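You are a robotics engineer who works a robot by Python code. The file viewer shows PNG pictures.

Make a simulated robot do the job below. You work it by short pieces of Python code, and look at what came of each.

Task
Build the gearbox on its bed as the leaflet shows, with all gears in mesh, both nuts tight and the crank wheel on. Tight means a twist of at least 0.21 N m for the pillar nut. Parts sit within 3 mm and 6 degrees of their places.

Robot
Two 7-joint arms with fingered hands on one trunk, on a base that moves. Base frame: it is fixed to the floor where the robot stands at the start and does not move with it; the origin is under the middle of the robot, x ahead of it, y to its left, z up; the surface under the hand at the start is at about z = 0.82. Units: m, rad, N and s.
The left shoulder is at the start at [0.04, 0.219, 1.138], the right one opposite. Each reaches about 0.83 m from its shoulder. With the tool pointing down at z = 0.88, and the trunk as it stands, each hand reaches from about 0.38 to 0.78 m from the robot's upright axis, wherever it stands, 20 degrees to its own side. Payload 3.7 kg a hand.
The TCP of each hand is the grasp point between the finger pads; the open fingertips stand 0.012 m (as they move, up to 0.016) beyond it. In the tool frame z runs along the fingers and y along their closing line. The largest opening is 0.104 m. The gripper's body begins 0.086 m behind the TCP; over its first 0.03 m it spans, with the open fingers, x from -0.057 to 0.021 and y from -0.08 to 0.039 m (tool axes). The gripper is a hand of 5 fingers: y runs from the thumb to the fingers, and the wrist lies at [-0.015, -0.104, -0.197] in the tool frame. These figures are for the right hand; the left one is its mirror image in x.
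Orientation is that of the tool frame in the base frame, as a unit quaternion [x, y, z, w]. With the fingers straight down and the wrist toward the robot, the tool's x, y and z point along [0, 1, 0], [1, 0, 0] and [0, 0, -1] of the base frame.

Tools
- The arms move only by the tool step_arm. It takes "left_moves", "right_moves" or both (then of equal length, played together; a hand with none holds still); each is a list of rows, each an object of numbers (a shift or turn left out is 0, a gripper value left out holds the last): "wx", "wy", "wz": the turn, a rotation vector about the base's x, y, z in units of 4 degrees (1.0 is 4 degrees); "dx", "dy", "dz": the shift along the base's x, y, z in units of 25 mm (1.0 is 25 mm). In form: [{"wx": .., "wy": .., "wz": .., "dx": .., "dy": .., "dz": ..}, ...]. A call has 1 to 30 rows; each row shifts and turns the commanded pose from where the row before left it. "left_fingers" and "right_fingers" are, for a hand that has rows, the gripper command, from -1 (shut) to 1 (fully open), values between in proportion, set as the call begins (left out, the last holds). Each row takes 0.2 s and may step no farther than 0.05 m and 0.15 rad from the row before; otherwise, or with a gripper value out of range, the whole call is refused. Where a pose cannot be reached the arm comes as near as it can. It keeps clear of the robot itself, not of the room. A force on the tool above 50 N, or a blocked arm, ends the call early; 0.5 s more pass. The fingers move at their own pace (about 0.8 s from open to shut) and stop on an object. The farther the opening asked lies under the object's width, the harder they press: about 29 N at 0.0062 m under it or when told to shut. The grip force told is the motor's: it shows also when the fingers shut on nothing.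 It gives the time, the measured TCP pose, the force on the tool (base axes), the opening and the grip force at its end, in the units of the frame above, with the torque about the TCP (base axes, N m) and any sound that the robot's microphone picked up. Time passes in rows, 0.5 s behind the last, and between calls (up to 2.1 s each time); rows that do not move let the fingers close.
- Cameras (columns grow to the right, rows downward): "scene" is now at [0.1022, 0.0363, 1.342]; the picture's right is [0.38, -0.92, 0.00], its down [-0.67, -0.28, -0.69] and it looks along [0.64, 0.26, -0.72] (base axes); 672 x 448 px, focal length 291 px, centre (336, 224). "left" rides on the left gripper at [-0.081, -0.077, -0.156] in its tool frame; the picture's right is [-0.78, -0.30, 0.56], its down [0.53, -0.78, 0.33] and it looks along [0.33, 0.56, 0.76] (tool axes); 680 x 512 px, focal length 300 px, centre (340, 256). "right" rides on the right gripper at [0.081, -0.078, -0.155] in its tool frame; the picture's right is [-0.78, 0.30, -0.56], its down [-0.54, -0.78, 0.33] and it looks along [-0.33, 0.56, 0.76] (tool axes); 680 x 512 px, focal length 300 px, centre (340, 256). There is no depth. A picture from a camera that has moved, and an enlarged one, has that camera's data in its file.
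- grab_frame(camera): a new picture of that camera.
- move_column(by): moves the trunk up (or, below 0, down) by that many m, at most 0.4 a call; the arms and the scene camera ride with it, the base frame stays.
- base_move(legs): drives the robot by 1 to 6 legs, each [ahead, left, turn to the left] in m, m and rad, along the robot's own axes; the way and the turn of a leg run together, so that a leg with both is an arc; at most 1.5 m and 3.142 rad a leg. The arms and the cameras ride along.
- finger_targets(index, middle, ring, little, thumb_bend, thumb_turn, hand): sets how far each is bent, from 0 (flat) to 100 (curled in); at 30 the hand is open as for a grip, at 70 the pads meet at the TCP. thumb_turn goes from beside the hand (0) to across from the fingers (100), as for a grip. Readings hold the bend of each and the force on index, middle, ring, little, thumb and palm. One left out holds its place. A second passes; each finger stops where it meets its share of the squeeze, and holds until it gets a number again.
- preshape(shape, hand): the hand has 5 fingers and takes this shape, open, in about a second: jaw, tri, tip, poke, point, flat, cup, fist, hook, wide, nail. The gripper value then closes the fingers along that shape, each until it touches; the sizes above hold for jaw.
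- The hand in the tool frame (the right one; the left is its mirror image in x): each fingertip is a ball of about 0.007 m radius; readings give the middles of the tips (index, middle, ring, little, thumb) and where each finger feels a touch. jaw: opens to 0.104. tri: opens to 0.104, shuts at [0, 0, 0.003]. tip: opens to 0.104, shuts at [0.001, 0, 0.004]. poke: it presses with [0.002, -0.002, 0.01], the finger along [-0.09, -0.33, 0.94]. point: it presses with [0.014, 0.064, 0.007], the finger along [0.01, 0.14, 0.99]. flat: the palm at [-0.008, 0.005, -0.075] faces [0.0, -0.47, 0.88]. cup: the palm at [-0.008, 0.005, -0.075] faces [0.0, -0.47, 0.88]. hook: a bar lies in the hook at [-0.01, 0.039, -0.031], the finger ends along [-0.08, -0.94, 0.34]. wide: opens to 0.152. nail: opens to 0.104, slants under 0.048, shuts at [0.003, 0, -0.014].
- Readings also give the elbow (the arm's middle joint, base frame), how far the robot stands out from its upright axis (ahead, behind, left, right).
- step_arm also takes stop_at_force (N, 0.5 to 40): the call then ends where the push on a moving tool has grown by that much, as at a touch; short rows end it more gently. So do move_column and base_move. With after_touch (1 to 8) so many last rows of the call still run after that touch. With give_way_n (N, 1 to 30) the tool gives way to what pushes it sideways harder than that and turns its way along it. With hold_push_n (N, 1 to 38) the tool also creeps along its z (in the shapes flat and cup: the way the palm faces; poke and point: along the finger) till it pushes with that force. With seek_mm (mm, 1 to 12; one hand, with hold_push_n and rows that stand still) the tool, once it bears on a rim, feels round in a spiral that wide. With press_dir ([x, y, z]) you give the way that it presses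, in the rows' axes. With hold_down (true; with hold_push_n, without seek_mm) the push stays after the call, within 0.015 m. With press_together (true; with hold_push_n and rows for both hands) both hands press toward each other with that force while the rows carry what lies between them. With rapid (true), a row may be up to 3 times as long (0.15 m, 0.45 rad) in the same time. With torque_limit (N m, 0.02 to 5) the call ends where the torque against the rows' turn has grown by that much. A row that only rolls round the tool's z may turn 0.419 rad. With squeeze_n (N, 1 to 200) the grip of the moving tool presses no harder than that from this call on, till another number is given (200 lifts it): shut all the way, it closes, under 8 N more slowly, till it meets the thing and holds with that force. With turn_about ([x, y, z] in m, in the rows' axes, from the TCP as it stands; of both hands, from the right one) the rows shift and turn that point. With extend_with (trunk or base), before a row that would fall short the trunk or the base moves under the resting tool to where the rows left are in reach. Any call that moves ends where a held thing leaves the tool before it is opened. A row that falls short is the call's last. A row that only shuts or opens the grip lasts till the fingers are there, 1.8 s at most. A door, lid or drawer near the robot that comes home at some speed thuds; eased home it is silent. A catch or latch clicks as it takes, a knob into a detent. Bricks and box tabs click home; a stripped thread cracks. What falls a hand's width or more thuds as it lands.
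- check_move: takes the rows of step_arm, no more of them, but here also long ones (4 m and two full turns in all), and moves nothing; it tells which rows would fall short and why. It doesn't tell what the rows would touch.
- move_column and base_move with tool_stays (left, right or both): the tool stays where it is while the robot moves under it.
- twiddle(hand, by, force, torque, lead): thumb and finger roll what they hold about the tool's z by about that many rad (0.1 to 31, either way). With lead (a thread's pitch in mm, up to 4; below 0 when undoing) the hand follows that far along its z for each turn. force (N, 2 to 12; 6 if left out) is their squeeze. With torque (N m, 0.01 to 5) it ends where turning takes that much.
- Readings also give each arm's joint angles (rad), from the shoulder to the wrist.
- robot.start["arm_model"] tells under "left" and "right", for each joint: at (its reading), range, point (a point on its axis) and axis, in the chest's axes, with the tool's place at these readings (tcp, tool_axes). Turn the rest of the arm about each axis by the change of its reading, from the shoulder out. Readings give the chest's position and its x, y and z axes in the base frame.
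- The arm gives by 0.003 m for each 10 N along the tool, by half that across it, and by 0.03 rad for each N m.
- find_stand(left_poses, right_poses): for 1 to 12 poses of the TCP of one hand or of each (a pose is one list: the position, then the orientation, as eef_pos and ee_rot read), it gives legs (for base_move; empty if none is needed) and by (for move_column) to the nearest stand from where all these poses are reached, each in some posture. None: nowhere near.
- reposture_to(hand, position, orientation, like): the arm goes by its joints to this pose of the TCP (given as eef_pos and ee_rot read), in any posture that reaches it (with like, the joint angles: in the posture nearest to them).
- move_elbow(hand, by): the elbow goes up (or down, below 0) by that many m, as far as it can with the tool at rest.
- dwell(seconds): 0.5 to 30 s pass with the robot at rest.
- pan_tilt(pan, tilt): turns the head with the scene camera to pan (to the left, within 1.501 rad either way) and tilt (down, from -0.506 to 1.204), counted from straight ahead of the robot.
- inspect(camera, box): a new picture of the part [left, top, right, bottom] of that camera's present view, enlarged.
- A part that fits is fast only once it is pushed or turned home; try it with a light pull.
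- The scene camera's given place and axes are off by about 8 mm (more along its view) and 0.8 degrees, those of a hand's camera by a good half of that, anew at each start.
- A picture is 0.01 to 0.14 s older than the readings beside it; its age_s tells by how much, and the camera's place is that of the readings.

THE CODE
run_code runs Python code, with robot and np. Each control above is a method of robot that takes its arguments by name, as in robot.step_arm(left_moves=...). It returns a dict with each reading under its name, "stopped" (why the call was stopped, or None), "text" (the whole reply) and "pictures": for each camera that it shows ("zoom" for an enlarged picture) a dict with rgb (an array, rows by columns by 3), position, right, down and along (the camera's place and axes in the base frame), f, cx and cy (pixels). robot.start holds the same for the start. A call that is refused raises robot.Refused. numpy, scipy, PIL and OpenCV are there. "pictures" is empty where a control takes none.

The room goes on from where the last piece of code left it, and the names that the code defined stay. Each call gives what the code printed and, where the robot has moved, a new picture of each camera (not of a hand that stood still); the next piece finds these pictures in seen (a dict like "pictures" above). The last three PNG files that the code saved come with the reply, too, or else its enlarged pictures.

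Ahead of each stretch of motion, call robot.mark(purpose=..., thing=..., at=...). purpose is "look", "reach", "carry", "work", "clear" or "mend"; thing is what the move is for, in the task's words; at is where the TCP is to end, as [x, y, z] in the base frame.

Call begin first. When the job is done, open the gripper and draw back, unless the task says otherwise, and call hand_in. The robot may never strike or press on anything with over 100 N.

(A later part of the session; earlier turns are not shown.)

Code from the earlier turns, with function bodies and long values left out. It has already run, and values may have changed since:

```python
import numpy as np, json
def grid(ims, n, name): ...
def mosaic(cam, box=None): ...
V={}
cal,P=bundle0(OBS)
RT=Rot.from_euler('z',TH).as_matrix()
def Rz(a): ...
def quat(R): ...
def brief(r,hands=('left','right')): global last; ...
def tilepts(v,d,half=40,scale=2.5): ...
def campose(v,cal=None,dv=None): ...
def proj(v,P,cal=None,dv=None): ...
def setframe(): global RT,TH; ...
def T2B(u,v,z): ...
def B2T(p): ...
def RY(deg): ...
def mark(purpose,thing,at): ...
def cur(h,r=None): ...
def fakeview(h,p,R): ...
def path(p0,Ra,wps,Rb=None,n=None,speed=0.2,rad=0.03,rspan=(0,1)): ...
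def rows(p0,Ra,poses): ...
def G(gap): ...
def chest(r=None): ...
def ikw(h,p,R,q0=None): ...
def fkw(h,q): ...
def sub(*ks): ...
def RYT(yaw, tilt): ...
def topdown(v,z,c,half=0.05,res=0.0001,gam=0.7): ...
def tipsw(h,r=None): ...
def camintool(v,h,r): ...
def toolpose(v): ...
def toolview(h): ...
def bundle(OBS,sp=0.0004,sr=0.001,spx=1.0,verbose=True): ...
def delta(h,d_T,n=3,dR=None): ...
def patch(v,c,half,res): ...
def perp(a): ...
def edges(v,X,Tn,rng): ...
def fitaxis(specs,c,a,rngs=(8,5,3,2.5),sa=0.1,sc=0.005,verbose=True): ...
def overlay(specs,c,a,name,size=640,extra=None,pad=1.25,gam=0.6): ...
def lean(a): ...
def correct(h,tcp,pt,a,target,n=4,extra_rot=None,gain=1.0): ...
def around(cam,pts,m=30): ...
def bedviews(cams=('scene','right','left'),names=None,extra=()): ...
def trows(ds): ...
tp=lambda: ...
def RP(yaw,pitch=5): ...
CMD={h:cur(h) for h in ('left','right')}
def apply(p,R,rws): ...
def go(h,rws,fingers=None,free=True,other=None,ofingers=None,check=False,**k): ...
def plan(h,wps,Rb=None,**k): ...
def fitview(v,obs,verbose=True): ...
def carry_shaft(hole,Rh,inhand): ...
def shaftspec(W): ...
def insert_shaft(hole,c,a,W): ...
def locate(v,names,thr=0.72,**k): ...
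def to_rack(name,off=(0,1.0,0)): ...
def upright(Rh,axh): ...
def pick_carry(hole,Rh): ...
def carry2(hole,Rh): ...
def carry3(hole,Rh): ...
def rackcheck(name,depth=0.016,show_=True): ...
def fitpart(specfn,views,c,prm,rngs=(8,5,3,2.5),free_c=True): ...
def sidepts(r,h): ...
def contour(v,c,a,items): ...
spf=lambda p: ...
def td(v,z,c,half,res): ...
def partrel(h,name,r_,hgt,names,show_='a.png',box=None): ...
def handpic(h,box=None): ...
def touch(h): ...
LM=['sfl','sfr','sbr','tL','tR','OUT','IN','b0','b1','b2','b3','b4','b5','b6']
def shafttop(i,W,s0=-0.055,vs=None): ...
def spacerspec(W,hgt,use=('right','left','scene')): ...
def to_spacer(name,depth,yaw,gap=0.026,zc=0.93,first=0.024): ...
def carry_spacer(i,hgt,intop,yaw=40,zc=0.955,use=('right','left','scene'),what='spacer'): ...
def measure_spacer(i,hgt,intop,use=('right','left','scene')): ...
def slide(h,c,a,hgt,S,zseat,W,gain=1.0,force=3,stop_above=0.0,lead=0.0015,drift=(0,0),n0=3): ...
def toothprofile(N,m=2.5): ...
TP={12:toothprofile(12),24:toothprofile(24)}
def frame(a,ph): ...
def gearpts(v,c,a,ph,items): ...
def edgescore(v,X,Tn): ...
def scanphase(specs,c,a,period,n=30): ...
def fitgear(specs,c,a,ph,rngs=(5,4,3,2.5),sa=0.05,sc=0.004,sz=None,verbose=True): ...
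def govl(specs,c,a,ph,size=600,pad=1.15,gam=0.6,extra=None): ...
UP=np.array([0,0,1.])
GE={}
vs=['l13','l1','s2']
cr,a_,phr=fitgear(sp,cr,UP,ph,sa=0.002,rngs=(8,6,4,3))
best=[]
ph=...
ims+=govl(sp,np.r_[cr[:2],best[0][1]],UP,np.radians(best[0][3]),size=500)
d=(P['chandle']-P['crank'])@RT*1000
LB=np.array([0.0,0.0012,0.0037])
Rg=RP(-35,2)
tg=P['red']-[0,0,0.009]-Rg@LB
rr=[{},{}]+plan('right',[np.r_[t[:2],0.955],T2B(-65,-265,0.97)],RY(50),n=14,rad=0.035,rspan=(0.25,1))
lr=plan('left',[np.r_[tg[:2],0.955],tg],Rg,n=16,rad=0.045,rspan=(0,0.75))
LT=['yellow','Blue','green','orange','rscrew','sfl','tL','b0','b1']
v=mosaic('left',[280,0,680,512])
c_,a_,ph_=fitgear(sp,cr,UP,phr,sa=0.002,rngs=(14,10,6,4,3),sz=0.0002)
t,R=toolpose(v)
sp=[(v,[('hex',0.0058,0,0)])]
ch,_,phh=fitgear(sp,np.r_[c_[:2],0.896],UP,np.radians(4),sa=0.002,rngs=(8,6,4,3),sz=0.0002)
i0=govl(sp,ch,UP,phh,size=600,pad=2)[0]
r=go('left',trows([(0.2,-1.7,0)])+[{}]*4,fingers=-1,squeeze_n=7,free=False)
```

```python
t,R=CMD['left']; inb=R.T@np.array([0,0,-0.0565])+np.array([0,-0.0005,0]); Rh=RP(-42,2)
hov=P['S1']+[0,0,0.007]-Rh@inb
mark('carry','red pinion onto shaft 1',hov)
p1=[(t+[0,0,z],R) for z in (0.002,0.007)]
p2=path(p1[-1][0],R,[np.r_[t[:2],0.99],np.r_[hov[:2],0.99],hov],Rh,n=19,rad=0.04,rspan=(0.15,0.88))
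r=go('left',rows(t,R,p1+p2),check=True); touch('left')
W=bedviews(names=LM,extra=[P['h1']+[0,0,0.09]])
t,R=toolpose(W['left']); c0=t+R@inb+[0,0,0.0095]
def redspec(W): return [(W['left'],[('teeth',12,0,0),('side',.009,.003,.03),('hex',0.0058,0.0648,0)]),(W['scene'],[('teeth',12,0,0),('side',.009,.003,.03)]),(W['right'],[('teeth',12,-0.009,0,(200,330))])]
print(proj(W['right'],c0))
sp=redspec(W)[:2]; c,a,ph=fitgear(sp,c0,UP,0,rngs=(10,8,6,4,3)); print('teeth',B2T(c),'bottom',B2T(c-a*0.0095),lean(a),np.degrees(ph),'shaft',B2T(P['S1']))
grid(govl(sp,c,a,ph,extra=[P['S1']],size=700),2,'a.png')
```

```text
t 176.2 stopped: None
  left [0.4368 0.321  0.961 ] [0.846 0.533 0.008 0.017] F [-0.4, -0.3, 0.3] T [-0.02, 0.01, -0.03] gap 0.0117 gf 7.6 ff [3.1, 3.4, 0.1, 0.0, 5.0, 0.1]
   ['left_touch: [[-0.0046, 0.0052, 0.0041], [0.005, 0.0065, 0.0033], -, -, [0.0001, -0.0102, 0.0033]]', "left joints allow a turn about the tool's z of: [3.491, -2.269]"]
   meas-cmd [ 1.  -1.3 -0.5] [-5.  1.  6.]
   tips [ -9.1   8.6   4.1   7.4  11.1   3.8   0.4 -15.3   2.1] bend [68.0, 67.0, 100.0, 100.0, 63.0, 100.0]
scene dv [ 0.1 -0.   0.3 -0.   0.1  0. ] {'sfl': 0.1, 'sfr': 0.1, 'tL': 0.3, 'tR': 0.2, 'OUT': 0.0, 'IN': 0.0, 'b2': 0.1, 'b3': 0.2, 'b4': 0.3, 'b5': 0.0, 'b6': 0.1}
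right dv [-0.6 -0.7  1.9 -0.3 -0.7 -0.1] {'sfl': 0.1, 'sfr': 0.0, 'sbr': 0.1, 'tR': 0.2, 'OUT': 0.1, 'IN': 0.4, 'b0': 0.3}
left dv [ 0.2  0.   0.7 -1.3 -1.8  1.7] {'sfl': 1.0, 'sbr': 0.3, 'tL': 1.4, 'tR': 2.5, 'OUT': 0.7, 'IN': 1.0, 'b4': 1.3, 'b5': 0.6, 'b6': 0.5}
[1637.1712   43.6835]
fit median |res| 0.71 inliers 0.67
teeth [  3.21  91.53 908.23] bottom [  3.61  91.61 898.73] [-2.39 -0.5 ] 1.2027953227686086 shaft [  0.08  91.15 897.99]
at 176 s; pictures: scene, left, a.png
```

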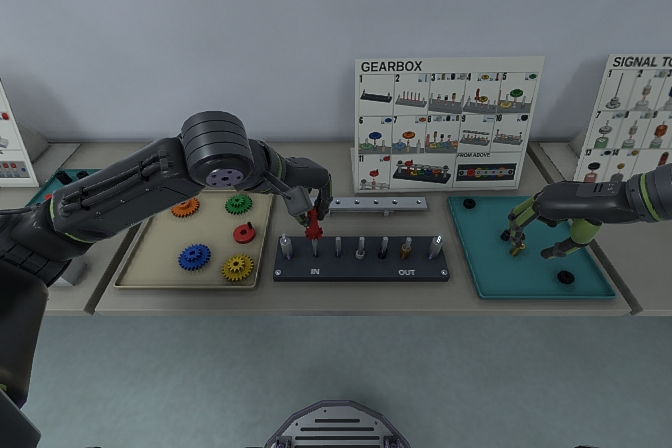

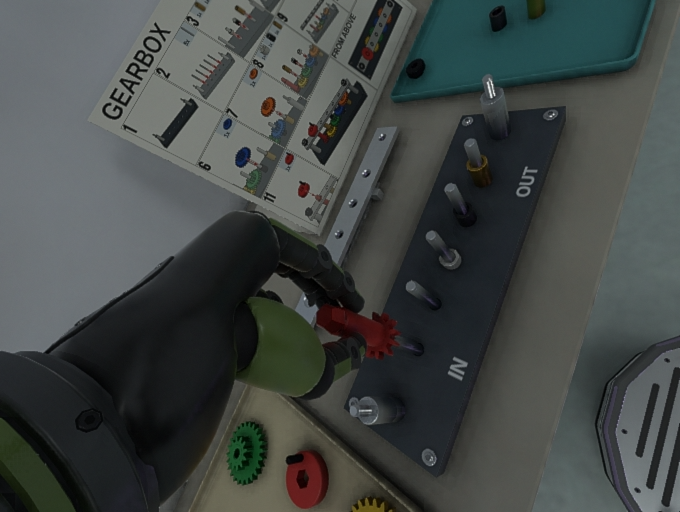

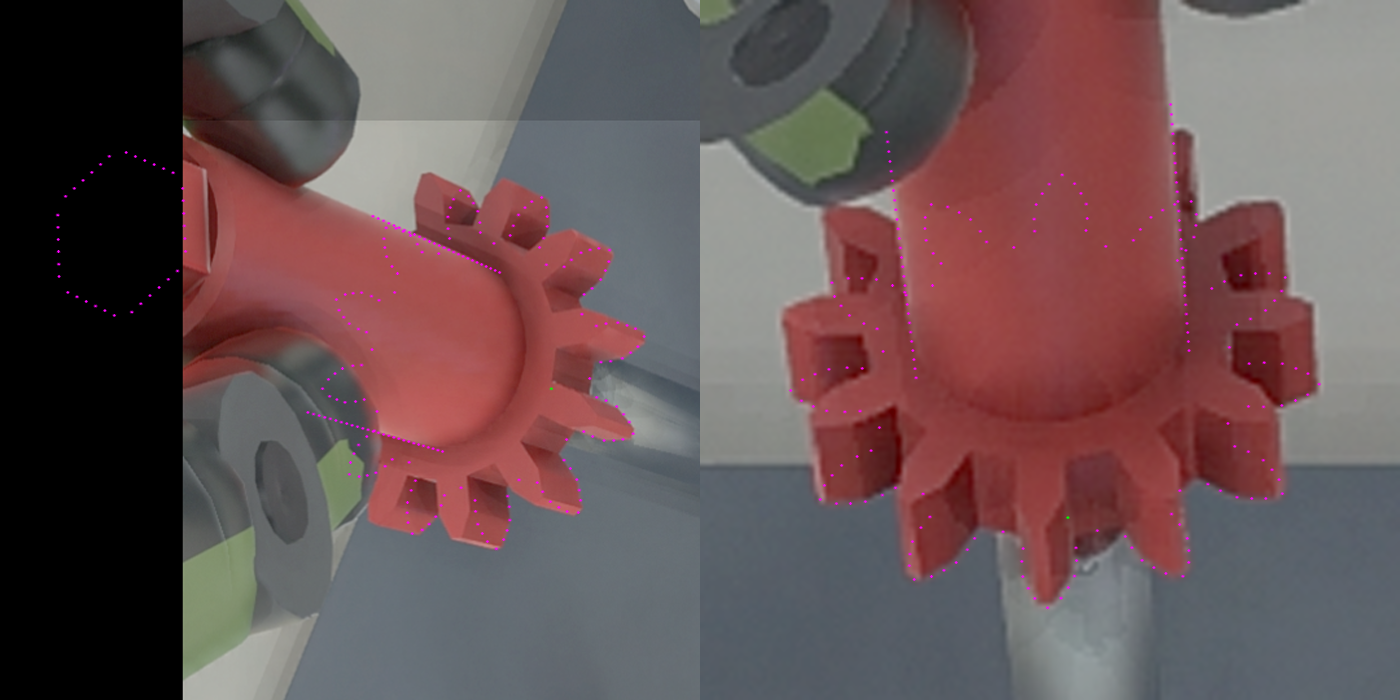

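```python
_bedviews=bedviews
def bedviews(cams=('scene','right','left'),names=None,extra=(),hand=None):
    out={}
    for cam in cams:
        ex=list(extra)
        if cam==hand: 
            t,R=CMD[cam]; ex+=[t+R@np.array(q) for q in ([0,0,-0.03],[0.035,0.035,0.02],[-0.035,-0.035,0.02],[0.035,-0.035,0.02],[-0.035,0.035,0.02])]
        v=mosaic('scene',[270,195,470,290]) if cam=='scene' else around(cam,[P[k] for k in ('sfl','sfr','sbr','tL','tR','h1','h5')]+ex,m=12)
        locate(v,names or LM); out[cam]=v
    return out
W['left']=bedviews(cams=('left',),hand='left')['left']
def sector(v,c,half=70):
    d=(campose(v)[1]-c)@RT; an=np.degrees(np.arctan2(d[1],d[0])); return (an-half,an+half)
def redspec(W,c): return [(W['left'],[('teeth',12,0,0,sector(W['left'],c,130)),('teeth',12,-0.009,0,sector(W['left'],c,60)),('side',.009,.003,.022),('hex',0.0058,0.0648,0),('ring',.009,.0528,'near')]),
   (W['scene'],[('teeth',12,0,0,sector(W['scene'],c,130)),('teeth',12,-0.009,0,sector(W['scene'],c,60)),('side',.009,.003,.016)]),(W['right'],[('teeth',12,-0.009,0,sector(W['right'],c,50))])]
c0=c+a*0.009; sp=redspec(W,c0)
c,a,ph=fitgear(sp,c0,a,ph,rngs=(6,4,3,2.5)); print('teeth',B2T(c),'bottom',B2T(c-a*0.0095),lean(a),np.degrees(ph),'shaft',B2T(P['S1']))
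t,R=toolpose(W['left']); print('inhand at ball height',R.T@(c+a*0.0438-t))
grid(govl(sp,c,a,ph,extra=[P['S1']],size=640),3,'a.png')
```

```text
left dv [ 0.1 -0.1  0.8 -1.3 -1.8  1.7] {'sfl': 1.4, 'sbr': 0.4, 'tL': 1.1, 'tR': 2.7, 'OUT': 0.6, 'IN': 1.2, 'b3': 1.5, 'b4': 1.0, 'b5': 0.4, 'b6': 0.5}
Traceback (most recent call last):
  File "code92", line 18, in <module>
    c,a,ph=fitgear(sp,c0,a,ph,rngs=(6,4,3,2.5)); print('teeth',B2T(c),'bottom',B2T(c-a*0.0095),lean(a),np.degrees(ph),'shaft',B2T(P['S1']))
           ~~~~~~~^^^^^^^^^^^^^^^^^^^^^^^^^^^^^
  File "code87", line 53, in fitgear
    s=least_squares(res,x,x_scale=np.r_[[1e-3]*3,[1e-2]*3],loss='cauchy',f_scale=1); x=s.x
  File "code87", line 51, in res
    r.append(((proj(v,gearpts(v,*un(x),it)[0])-q)*nrm).sum(1)/(1.0 if v['cam']=='scene' else 1.8))
               ~~~~~~~~~~~~~~~~~~~~~~~~~~~~~~~^~
ValueError: operands could not be broadcast together with shapes (178,2) (177,2)
at 176 s; pictures: 1580_zoom.png, 1581_zoom.png, 1582_zoom.png
```

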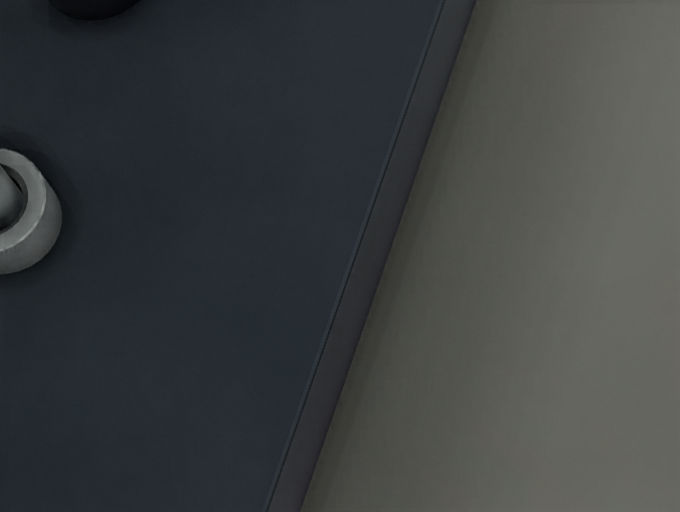

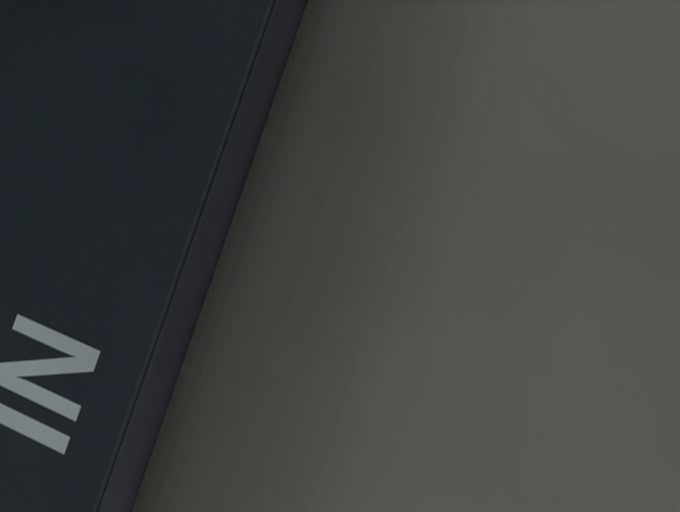

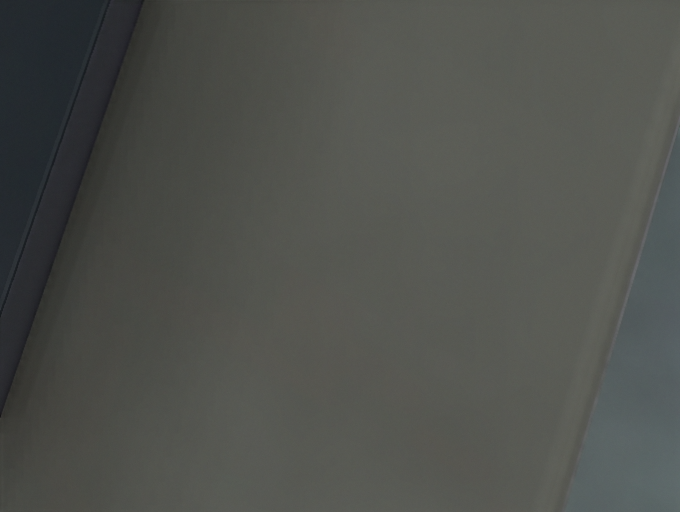

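```python
PHM=[None]
def gearpts(v,c,a,ph,items):
    X=[];T=[]; F=frame(a,ph)
    for it in items:
        if it[0]=='teeth':
            x,t=TP[it[1]]
            if len(it)>4:
                an=np.degrees(np.arctan2(x[:,1],x[:,0])+it[3]+(ph if PHM[0] is None else PHM[0])); m=((an-it[4][0])%360)<((it[4][1]-it[4][0])%360); x=x[m]; t=t[m]
            Fz=F@Rz(it[3]); X.append(x@Fz.T+c+a*it[2]); T.append(t@Fz.T)
        elif it[0]=='hex':
            for i in range(6):
                g=it[3]+np.pi/6+i*np.pi/3; n_=F@np.array([np.cos(g),np.sin(g),0]); t_=np.cross(a,n_)
                for w in np.linspace(-0.42,0.42,6): X.append([c+a*it[2]+n_*it[1]+t_*w*it[1]]); T.append([t_])
        else:
            x,t=contour(v,c,a,[it]); X.append(x); T.append(t)
    return np.vstack(X),np.vstack(T)
_fitgear=fitgear
def fitgear(specs,c,a,ph,**k):
    PHM[0]=ph
    try: return _fitgear(specs,c,a,ph,**k)
    finally: PHM[0]=None
c,a,ph=fitgear(sp,c0,a,ph,rngs=(6,4,3,2.5)); print('teeth',B2T(c),'bottom',B2T(c-a*0.0095),lean(a),np.degrees(ph),'shaft',B2T(P['S1']))
t,R=toolpose(W['left']); print('inhand at ball height',R.T@(c+a*0.0438-t))
grid(govl(sp,c,a,ph,extra=[P['S1']],size=640),3,'a.png')
```

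```text
fit median |res| 0.50 inliers 0.87
teeth [  2.42  91.35 917.65] bottom [  2.69  91.39 908.16] [-1.62 -0.2 ] 0.6763141825091664 shaft [  0.08  91.15 897.99]
inhand at ball height [ 0.0014 -0.0013  0.0007]
at 176 s; pictures: a.png
```

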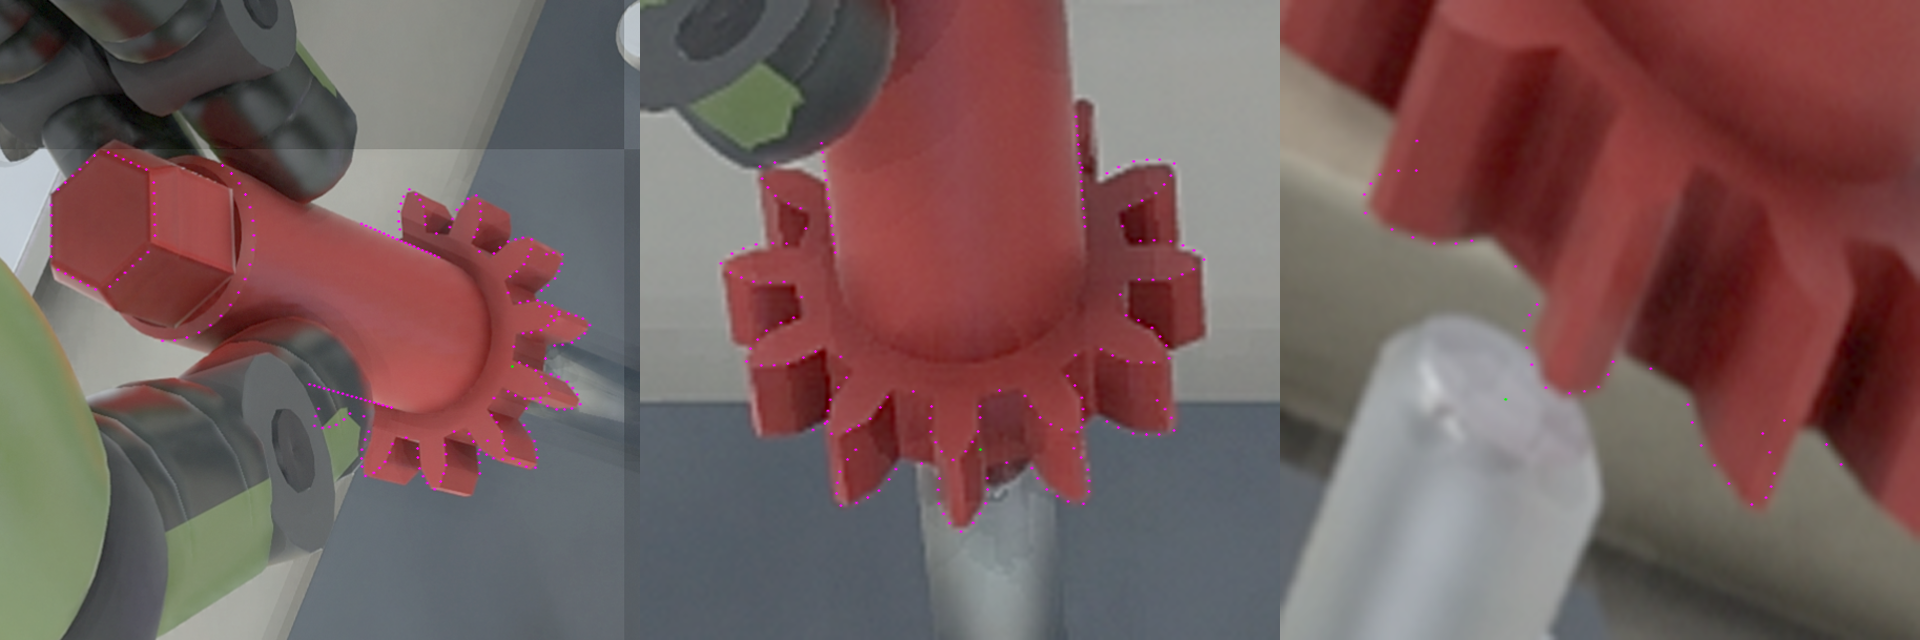

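```python
tcp=toolpose(W['left'])[0]
lr,dR=correct('left',tcp,c-a*0.0095,a,P['S1']+[0,0,0.004],n=3)
r=go('left',lr,free=False,stop_at_force=3); touch('left')
W=bedviews(hand='left',extra=[P['S1']+[0,0,0.03]])
c0=P['S1']+[0,0,0.0135]; sp=redspec(W,c0); sp[2][1].append(('teeth',12,0,0,sector(W['right'],c0,70)))
c,a,ph=fitgear(sp,c0,UP,ph,rngs=(6,4,3,2.5)); print('teeth',B2T(c),'bottom',B2T(c-a*0.0095),lean(a),np.degrees(ph),'shaft',B2T(P['S1']))
t,R=toolpose(W['left']); print('inhand at ball height',R.T@(c+a*0.0438-t))
grid(govl(sp,c,a,ph,extra=[P['S1']],size=640),3,'a.png')
```

```text
t 177.2 stopped: None
  left [0.4351 0.3189 0.9552] [ 0.845  0.534 -0.005  0.011] F [-0.6, -0.3, 0.0] T [0.01, 0.03, -0.01] gap 0.0117 gf 6.9 ff [3.0, 3.5, 0.0, 0.0, 5.0, 0.0]
   ['left_touch: [[-0.0053, 0.0049, 0.0036], [0.0042, 0.0071, 0.0031], -, -, [0.0001, -0.0099, 0.0035]]', "left joints allow a turn about the tool's z of: [3.491, -2.967]"]
   meas-cmd [-0.5 -2.3  0. ] [5. 1. 6.]
   tips [ -9.1   8.6   4.1   7.7  11.1   2.    0.1 -15.8   2.4] bend [68.0, 67.0, 100.0, 100.0, 63.0, 100.0]
scene dv [ 0.1 -0.   0.3 -0.   0.1  0. ] {'sfl': 0.1, 'sfr': 0.0, 'tL': 0.4, 'tR': 0.2, 'OUT': 0.0, 'IN': 0.1, 'b2': 0.0, 'b3': 0.2, 'b4': 0.2, 'b5': 0.1, 'b6': 0.1}
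right dv [-0.5 -0.7  1.8 -0.3 -0.7 -0.2] {'sfl': 0.2, 'sfr': 0.2, 'sbr': 0.1, 'tR': 0.2, 'OUT': 0.1, 'IN': 0.3, 'b0': 0.3}
left dv [ 1.8  1.3 -0.4  1.1 -3.   0.2] {'sbr': 0.4, 'tL': 0.4, 'tR': 2.2, 'OUT': 1.2, 'IN': 1.9, 'b3': 1.1, 'b4': 0.8, 'b5': 0.4, 'b6': 0.7}
fit median |res| 0.49 inliers 0.82
teeth [ -0.15  91.61 910.4 ] bottom [ -0.17  91.7  900.9 ] [ 0.09 -0.55] 1.0112247550201041 shaft [  0.08  91.15 897.99]
inhand at ball height [ 0.0018 -0.001   0.0015]
at 177 s; pictures: scene, left, a.png
```

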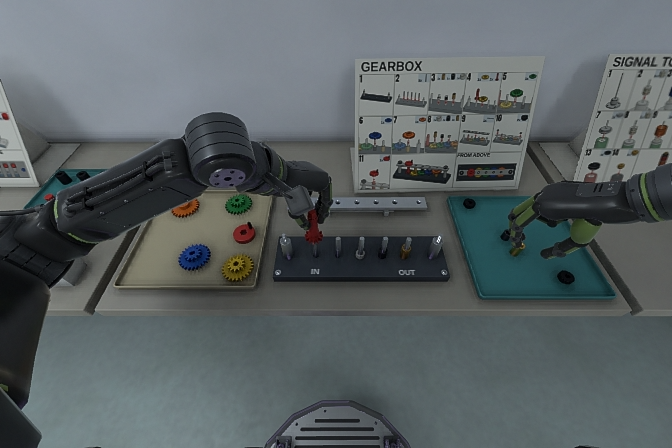

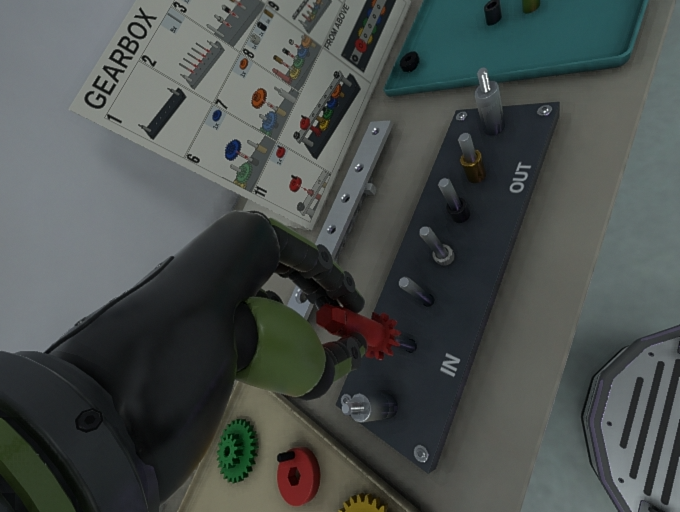

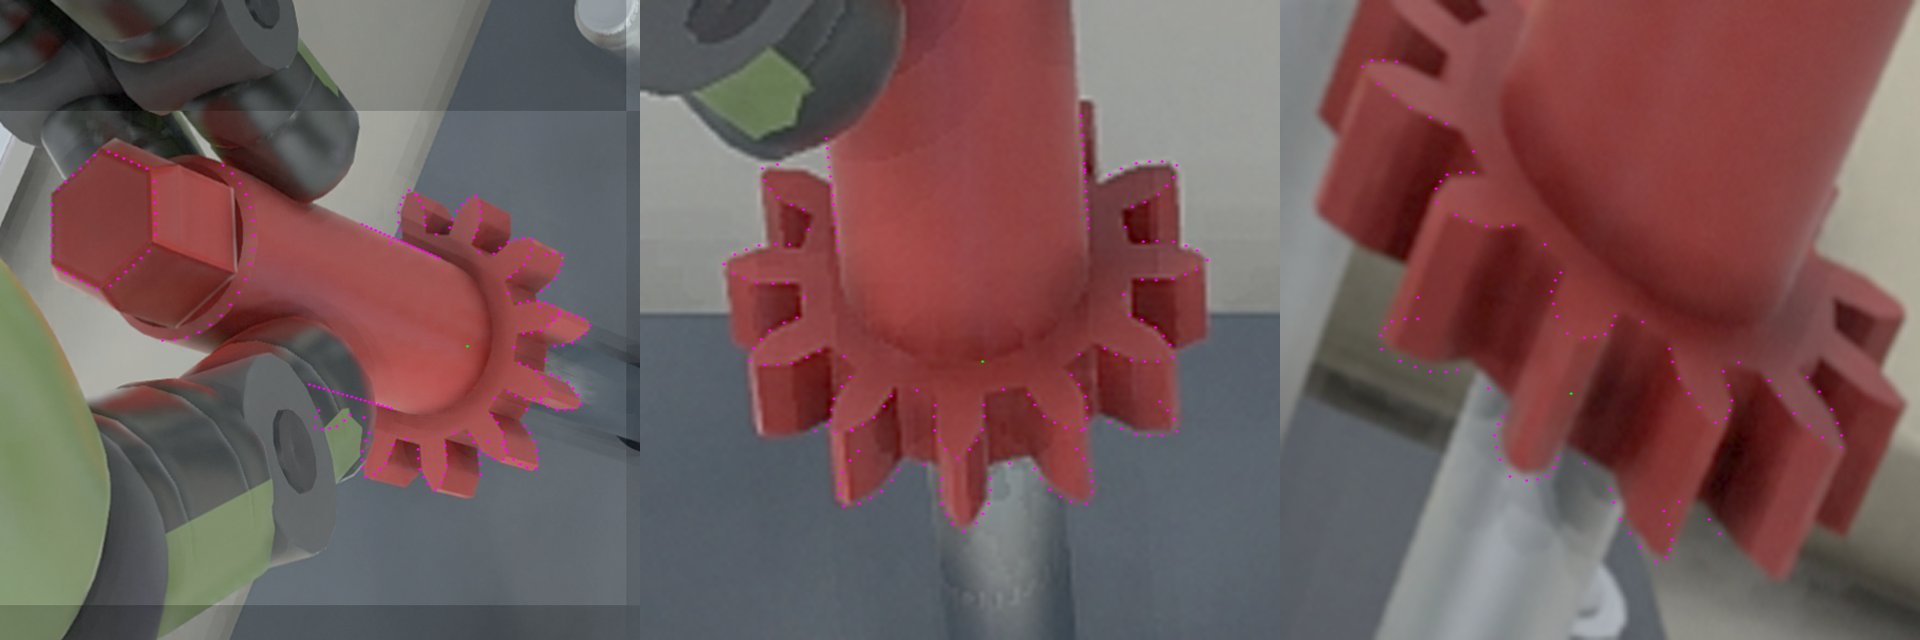

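```python
mark('work','red pinion down shaft 1',P['h1']+[0,0,0.055])
r=slide('left',c,a,0.009,P['S1'],P['h3'][2],W,gain=0.5,n0=1)
W=bedviews(hand='left')
c0=P['h1']+[0,0,0.009]
def redspec(W,c): return [(W['left'],[('teeth',12,0,0,sector(W['left'],c,130)),('teeth',12,-0.008,0,sector(W['left'],c,60)),('side',.009,.003,.022),('hex',0.0058,0.0648,0)]),
   (W['right'],[('teeth',12,0,0,sector(W['right'],c,100)),('side',.009,.003,.022)])]
sp=redspec(W,c0); c,a,ph=fitgear(sp,c0,UP,ph,rngs=(6,4,3,2.5)); print('teeth',B2T(c),lean(a),np.degrees(ph))
grid(govl(sp,c,a,ph,size=600),2,'a.png')
```

```text
t 181.5 stopped: None
  left [0.4356 0.3202 0.8921] [ 0.845  0.535 -0.006  0.015] F [0.5, 1.2, 1.9] T [0.03, -0.03, 0.04] gap 0.0129 gf 7.7 ff [3.5, 3.5, 0.1, 0.1, 5.5, 0.0]
   ['left_touch: [[-0.0057, 0.0064, 0.0022], [0.005, 0.007, 0.0029], -, -, [-0.0015, -0.0098, 0.0029]]', "left joints allow a turn about the tool's z of: [3.491, -2.269]"]
   meas-cmd [ 0.1 -0.9  0.4] [1. 1. 7.]
   tips [ -9.1   8.6   4.1   7.7  11.1   2.   -1.6 -16.2   1.7] bend [69.0, 68.0, 100.0, 100.0, 63.0, 100.0]
scene dv [ 0.1  0.   0.3  0.   0.1 -0.1] {'sfl': 0.0, 'sfr': 0.1, 'tL': 0.6, 'tR': 0.3, 'OUT': 0.1, 'IN': 0.1, 'b2': 0.1, 'b3': 0.1, 'b4': 0.2, 'b5': 0.1, 'b6': 0.1}
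right dv [-0.5 -0.8  1.8 -0.3 -0.7 -0.3] {'sfl': 0.1, 'sfr': 0.1, 'sbr': 0.1, 'tR': 0.0, 'OUT': 0.1, 'IN': 0.2, 'b0': 0.3}
left dv [ 1.2  0.4 -1.3 -0.6 -1.6  0.1] {'sbr': 0.9, 'tL': 9.3, 'OUT': 1.1, 'IN': 1.9, 'b3': 1.1, 'b4': 0.5, 'b5': 0.3, 'b6': 0.4}
fit median |res| 0.41 inliers 0.89
teeth [  0.3   90.63 847.89] [-0.07  0.02] 3.6661829450845995
at 181 s; pictures: scene, left, a.png
```

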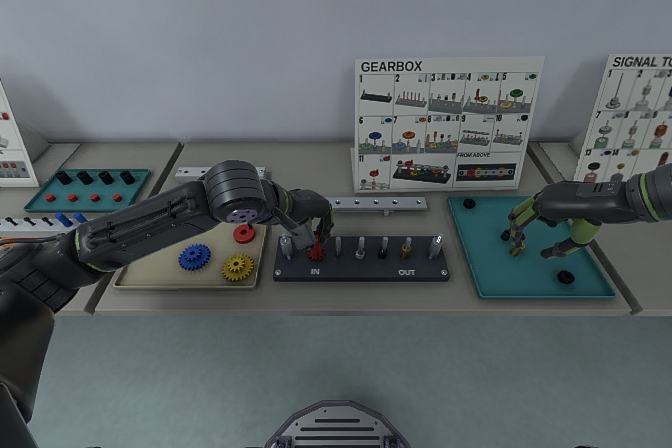

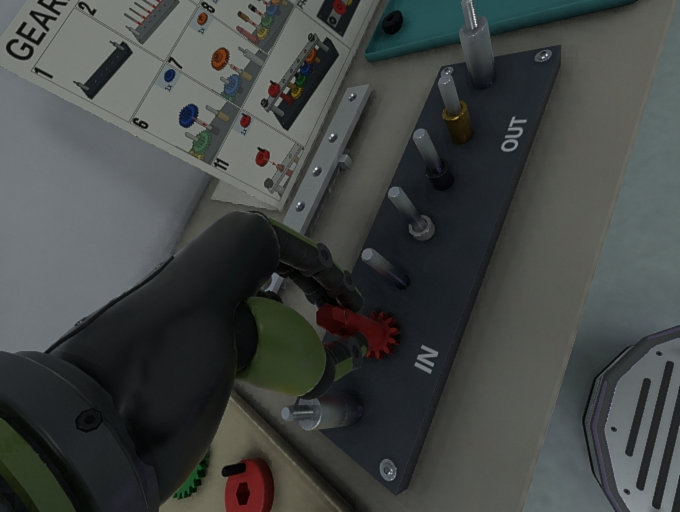

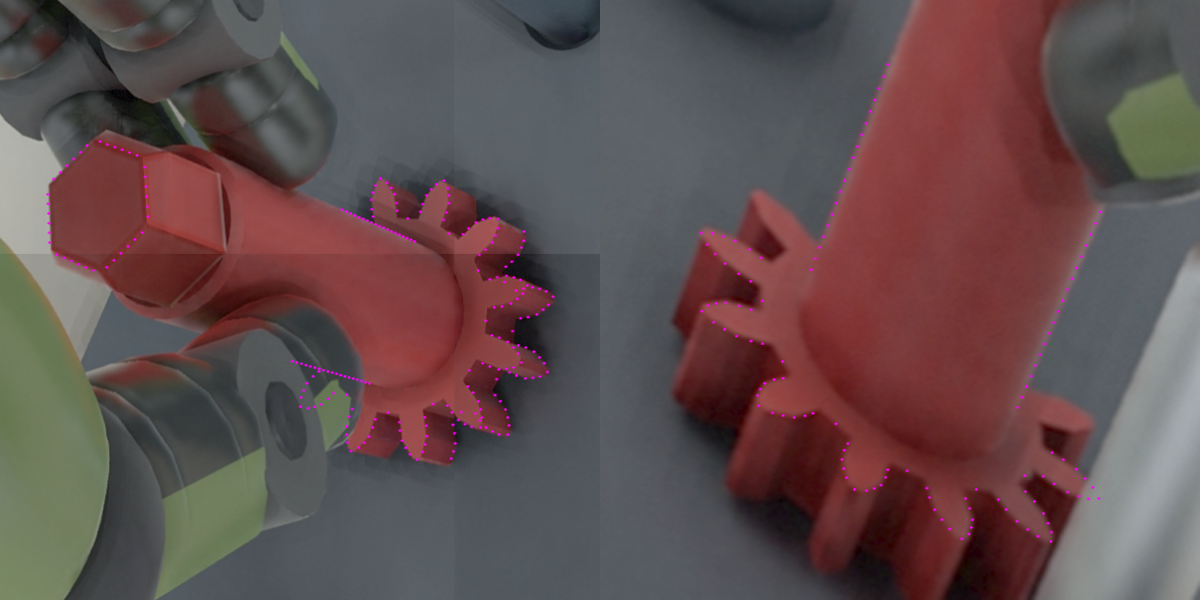

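```python
PH={'red':ph}; GB=np.array([0.0,0.0015,0.0016])   # pinion top face in tool frame when gripped
def to_gear(name,yaw,gap=0.040,up=0.004,zc=0.945,n=20):
    t,R=CMD['left']; Rg=RY(yaw); top=GE[name][0][0]; tg=top-Rg@GB
    mark('reach',name.lower()+' gear',tg)
    lr=[{},{}]+plan('left',[np.r_[t[:2],zc],np.r_[tg[:2],zc],tg+[0,0,up]],Rg,n=n,rad=0.025,rspan=(0.2,0.85))
    r=go('left',lr,fingers=G(gap),check=True); touch('left')
def gearspec(v,c,name,big=(0,359.9),small=True):
    it=[('teeth',24,-0.0106,np.radians(7.5),big),('ring',.0062,0.0004,'all')]
    it+=[('teeth',12,0,0)] if name!='orange' else [('ring',RHUB,0,'all')]
    return it
def gearcheck(name,names,img='a.png'):
    v=mosaic('left',[260,0,680,512]); locate(v,[n for n in names if n!=name])
    c0,ph0=GE[name][0]; sp=[(v,gearspec(v,c0,name))]
    c_,a_,ph_=fitgear(sp,c0,UP,ph0,sa=0.002,rngs=(12,8,6,4,3),sz=0.0001); t,R=toolpose(v)
    d=(c_-R@GB-t)@RT*1000; print(B2T(c_),'was',B2T(c0),'phase',np.degrees(ph_),'corr',d,'tcp',B2T(t))
    grid(govl(sp,c_,a_,ph_,size=800,pad=1.15,extra=[t+R@np.array(last['left_fingertips'][k]) for k in (0,1,4)]),1,img); return d
to_gear('yellow',-42.4,n=16)
d=gearcheck('yellow',LT+['IN','OUT','b2','b3','sbr'])
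```

```text
t 186.7 stopped: None
  left [0.3671 0.4697 0.8469] [ 0.848  0.529 -0.001 -0.002] F [1.2, 0.0, 0.2] T [0.02, 0.01, 0.0] gap 0.0417 gf 0.1 ff [0.0, 0.1, 0.0, 0.1, 0.1, 0.1]
   ["left joints allow a turn about the tool's z of: [3.316, -2.443]"]
   meas-cmd [-0.9 -1.6 -0.5] [3. 3. 4.]
   tips [ -8.6  26.5   4.6   8.   27.4   2.5   0.  -27.6   2.8] bend [55.0, 55.0, 95.0, 96.0, 54.0, 100.0]
left dv [ 0.5 -1.2 -0.2  0.3 -0.5  0.2] {'sfl': 0.9, 'b1': 0.7, 'IN': 0.7, 'b2': 0.4, 'b3': 0.1}
fit median |res| 0.51 inliers 0.83
[-22.01 252.53 841.63] was [-22.16 252.22 841.77] phase 2.550348450401879 corr [ 0.5975  0.3547 -3.1251] tcp [-23.72 253.18 846.36]
at 187 s; pictures: scene, left, a.png
```

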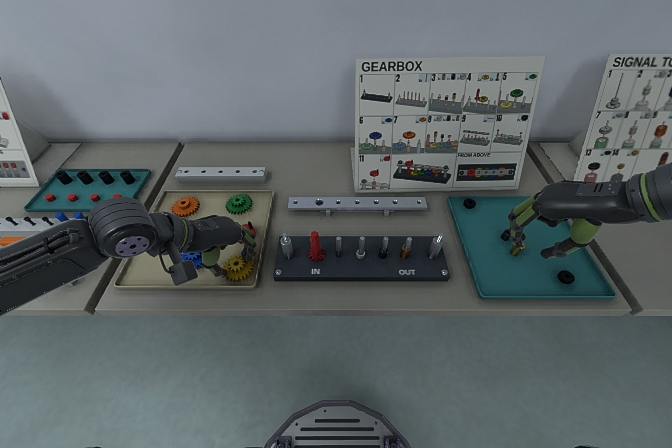

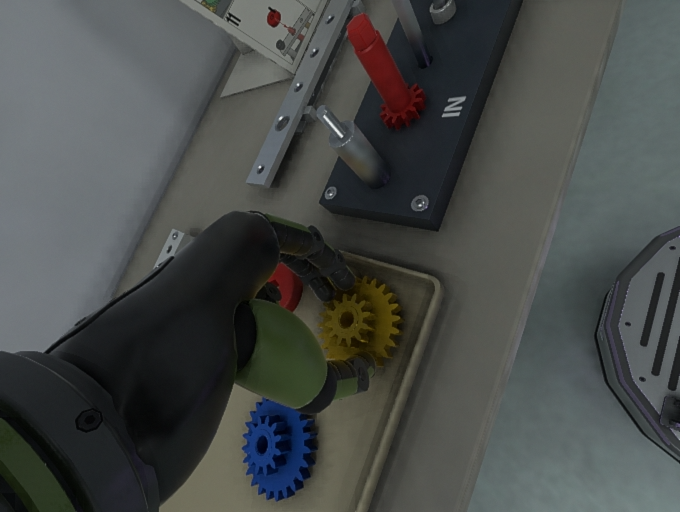

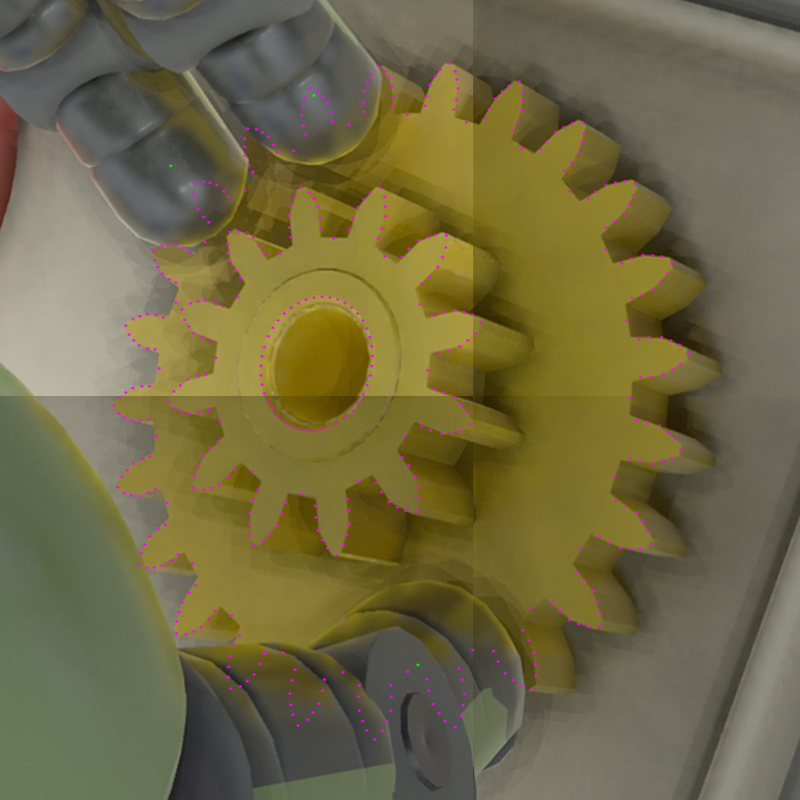

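```python
import inspect as _i
t,R=CMD['left']; print(B2T(t),B2T(cur('left')[0]))
mark('reach','yellow gear',t+RT@np.array([0.6,0.35,-3.1])/1000)
r=go('left',trows([(0.4,0.25,-1.8),(0.2,0.1,-1.3)]),free=False,stop_at_force=3); touch('left')
if not r['stopped']:
    r=go('left',[{}],fingers=-1,squeeze_n=7,free=False); touch('left')
    d=gearcheck('yellow',LT)
```

```text
[-23.65 252.61 847.18] [-24.22 251.68 846.9 ]
t 187.4 stopped: None
  left [0.3686 0.4711 0.8446] [ 0.848  0.529  0.    -0.002] F [-0.5, -0.9, 1.3] T [-0.02, -0.04, -0.02] gap 0.0417 gf 0.1 ff [0.4, 0.1, 0.0, 0.0, 0.1, 0.0]
   ['left_touch: [[-0.0134, 0.0283, 0.0111], -, -, -, -]', "left joints allow a turn about the tool's z of: [3.316, -1.396]"]
   meas-cmd [ 0.7 -0.4  0.5] [ 3. -0.  2.]
   tips [ -8.6  26.5   4.6   8.   27.4   2.5   0.  -27.6   2.8] bend [55.0, 55.0, 95.0, 96.0, 54.0, 100.0]
t 188.1 stopped: None
  left [0.3687 0.4709 0.8447] [ 0.848  0.529 -0.001 -0.002] F [-0.6, -0.8, 0.6] T [-0.03, -0.01, -0.01] gap 0.034 gf 0.0 ff [0.7, 0.0, 0.1, 0.0, 0.0, 0.1]
   ['left_mean force: [0.18, -0.33, 0.3]', 'left_touch: [[-0.0099, 0.0203, 0.0103], -, -, -, -]', 'right_mean force: [-0.07, 0.5, -0.1]', "left joints allow a turn about the tool's z of: [3.316, -1.396]"]
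   meas-cmd [ 0.7 -0.6  0.6] [2. 2. 2.]
   tips [ -9.3  20.9   3.7   8.2  20.3   2.8   0.  -27.6   2.8] bend [60.0, 60.0, 95.0, 96.0, 55.0, 100.0]
left dv [-0.1 -1.  -0.2 -0.5  0.2  1. ] {'sfl': 0.4, 'b1': 0.2}
fit median |res| 1.17 inliers 0.51
[-22.29 253.07 840.18] was [-22.16 252.22 841.77] phase 3.8405282917826784 corr [-0.6557  0.5438 -2.7591] tcp [-22.74 253.53 844.55]
at 188 s; pictures: scene, left, a.png
```

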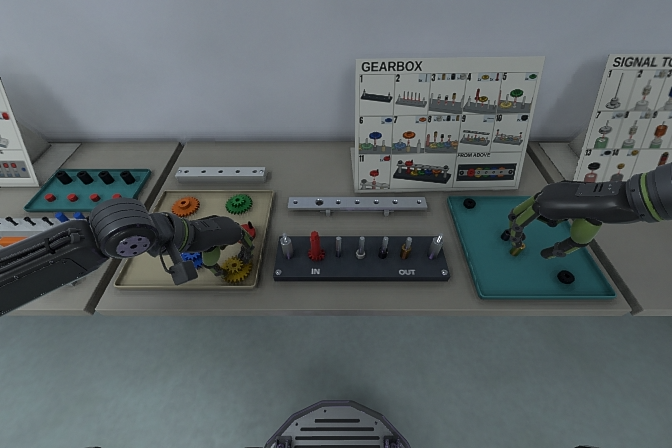

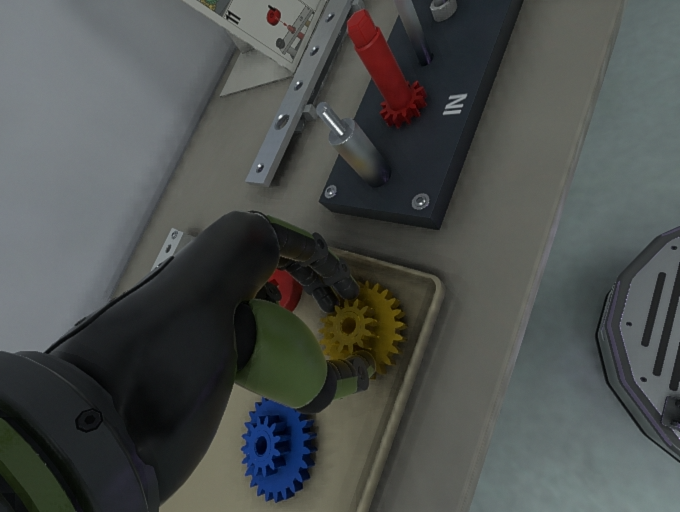

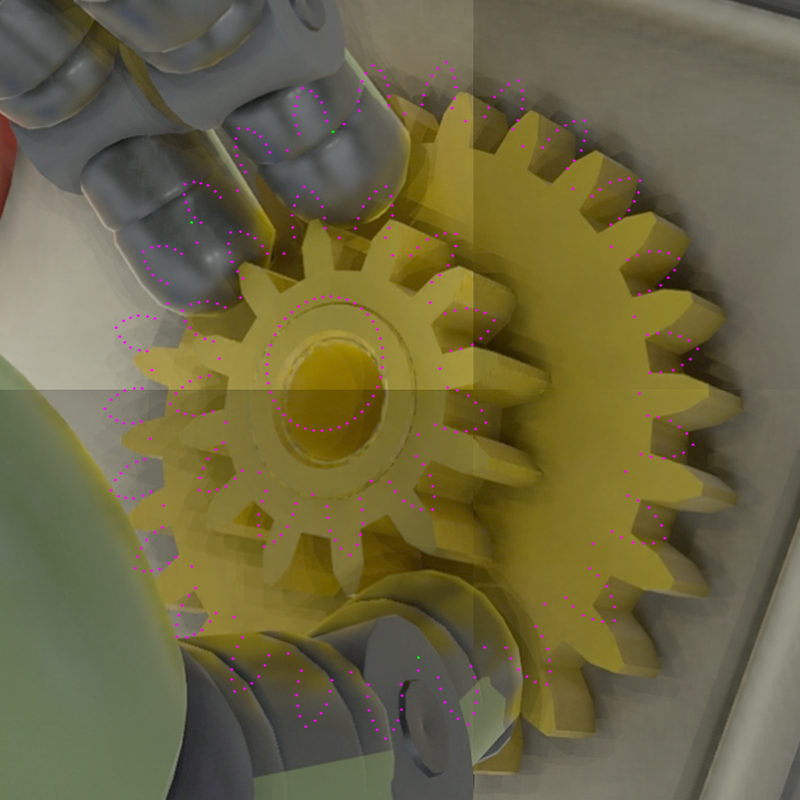

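```python
r=robot.dwell(seconds=0.5); brief(r,['left']); touch('left')
v=mosaic('left',[260,0,680,512]); locate(v,[n for n in LT if n!='yellow'])
t,R=toolpose(v); c0=t+R@GB
sp=[(v,gearspec(v,c0,'yellow'))]
c_,a_,ph_=fitgear(sp,c0,UP,GE['yellow'][0][1],sa=0.02,rngs=(25,18,12,8,6,4,3),sz=0.002)
print(B2T(c_),lean(a_),np.degrees(ph_),R.T@(c_-t)*1000,B2T(t))
grid(govl(sp,c_,a_,ph_,size=800,pad=1.15,extra=[t+R@np.array(last['left_fingertips'][k]) for k in (0,1,4)]),1,'a.png')
```

```text
t 188.8 stopped: None
  left [0.3685 0.4709 0.8449] [ 0.848  0.529 -0.001 -0.002] F [-0.5, -0.9, 1.2] T [-0.01, 0.0, -0.01] gap 0.0275 gf 7.0 ff [1.4, 0.1, 0.1, 0.1, 1.7, 0.1]
   ['left_mean force: [0.1, 0.24, 0.94]', 'left_touch: [[-0.0073, 0.0147, 0.0091], -, -, -, [-0.0003, -0.0252, 0.0064]]', 'right_mean force: [0.23, 0.03, -0.38]']
   tips [ -9.   17.1   3.6   8.9  14.8   4.1   0.  -27.6   2.8] bend [62.0, 64.0, 95.0, 96.0, 55.0, 100.0]
left dv [-0.1 -1.  -0.2 -0.4  0.2  1. ] {'sfl': 0.4, 'b1': 0.2}
fit median |res| 1.22 inliers 0.49
[-20.   252.29 839.54] [2.23 0.52] -0.3471808671478163 [0.9141 2.9859 5.1792] [-22.82 253.6  844.72]
at 189 s; pictures: scene, left, a.png
```

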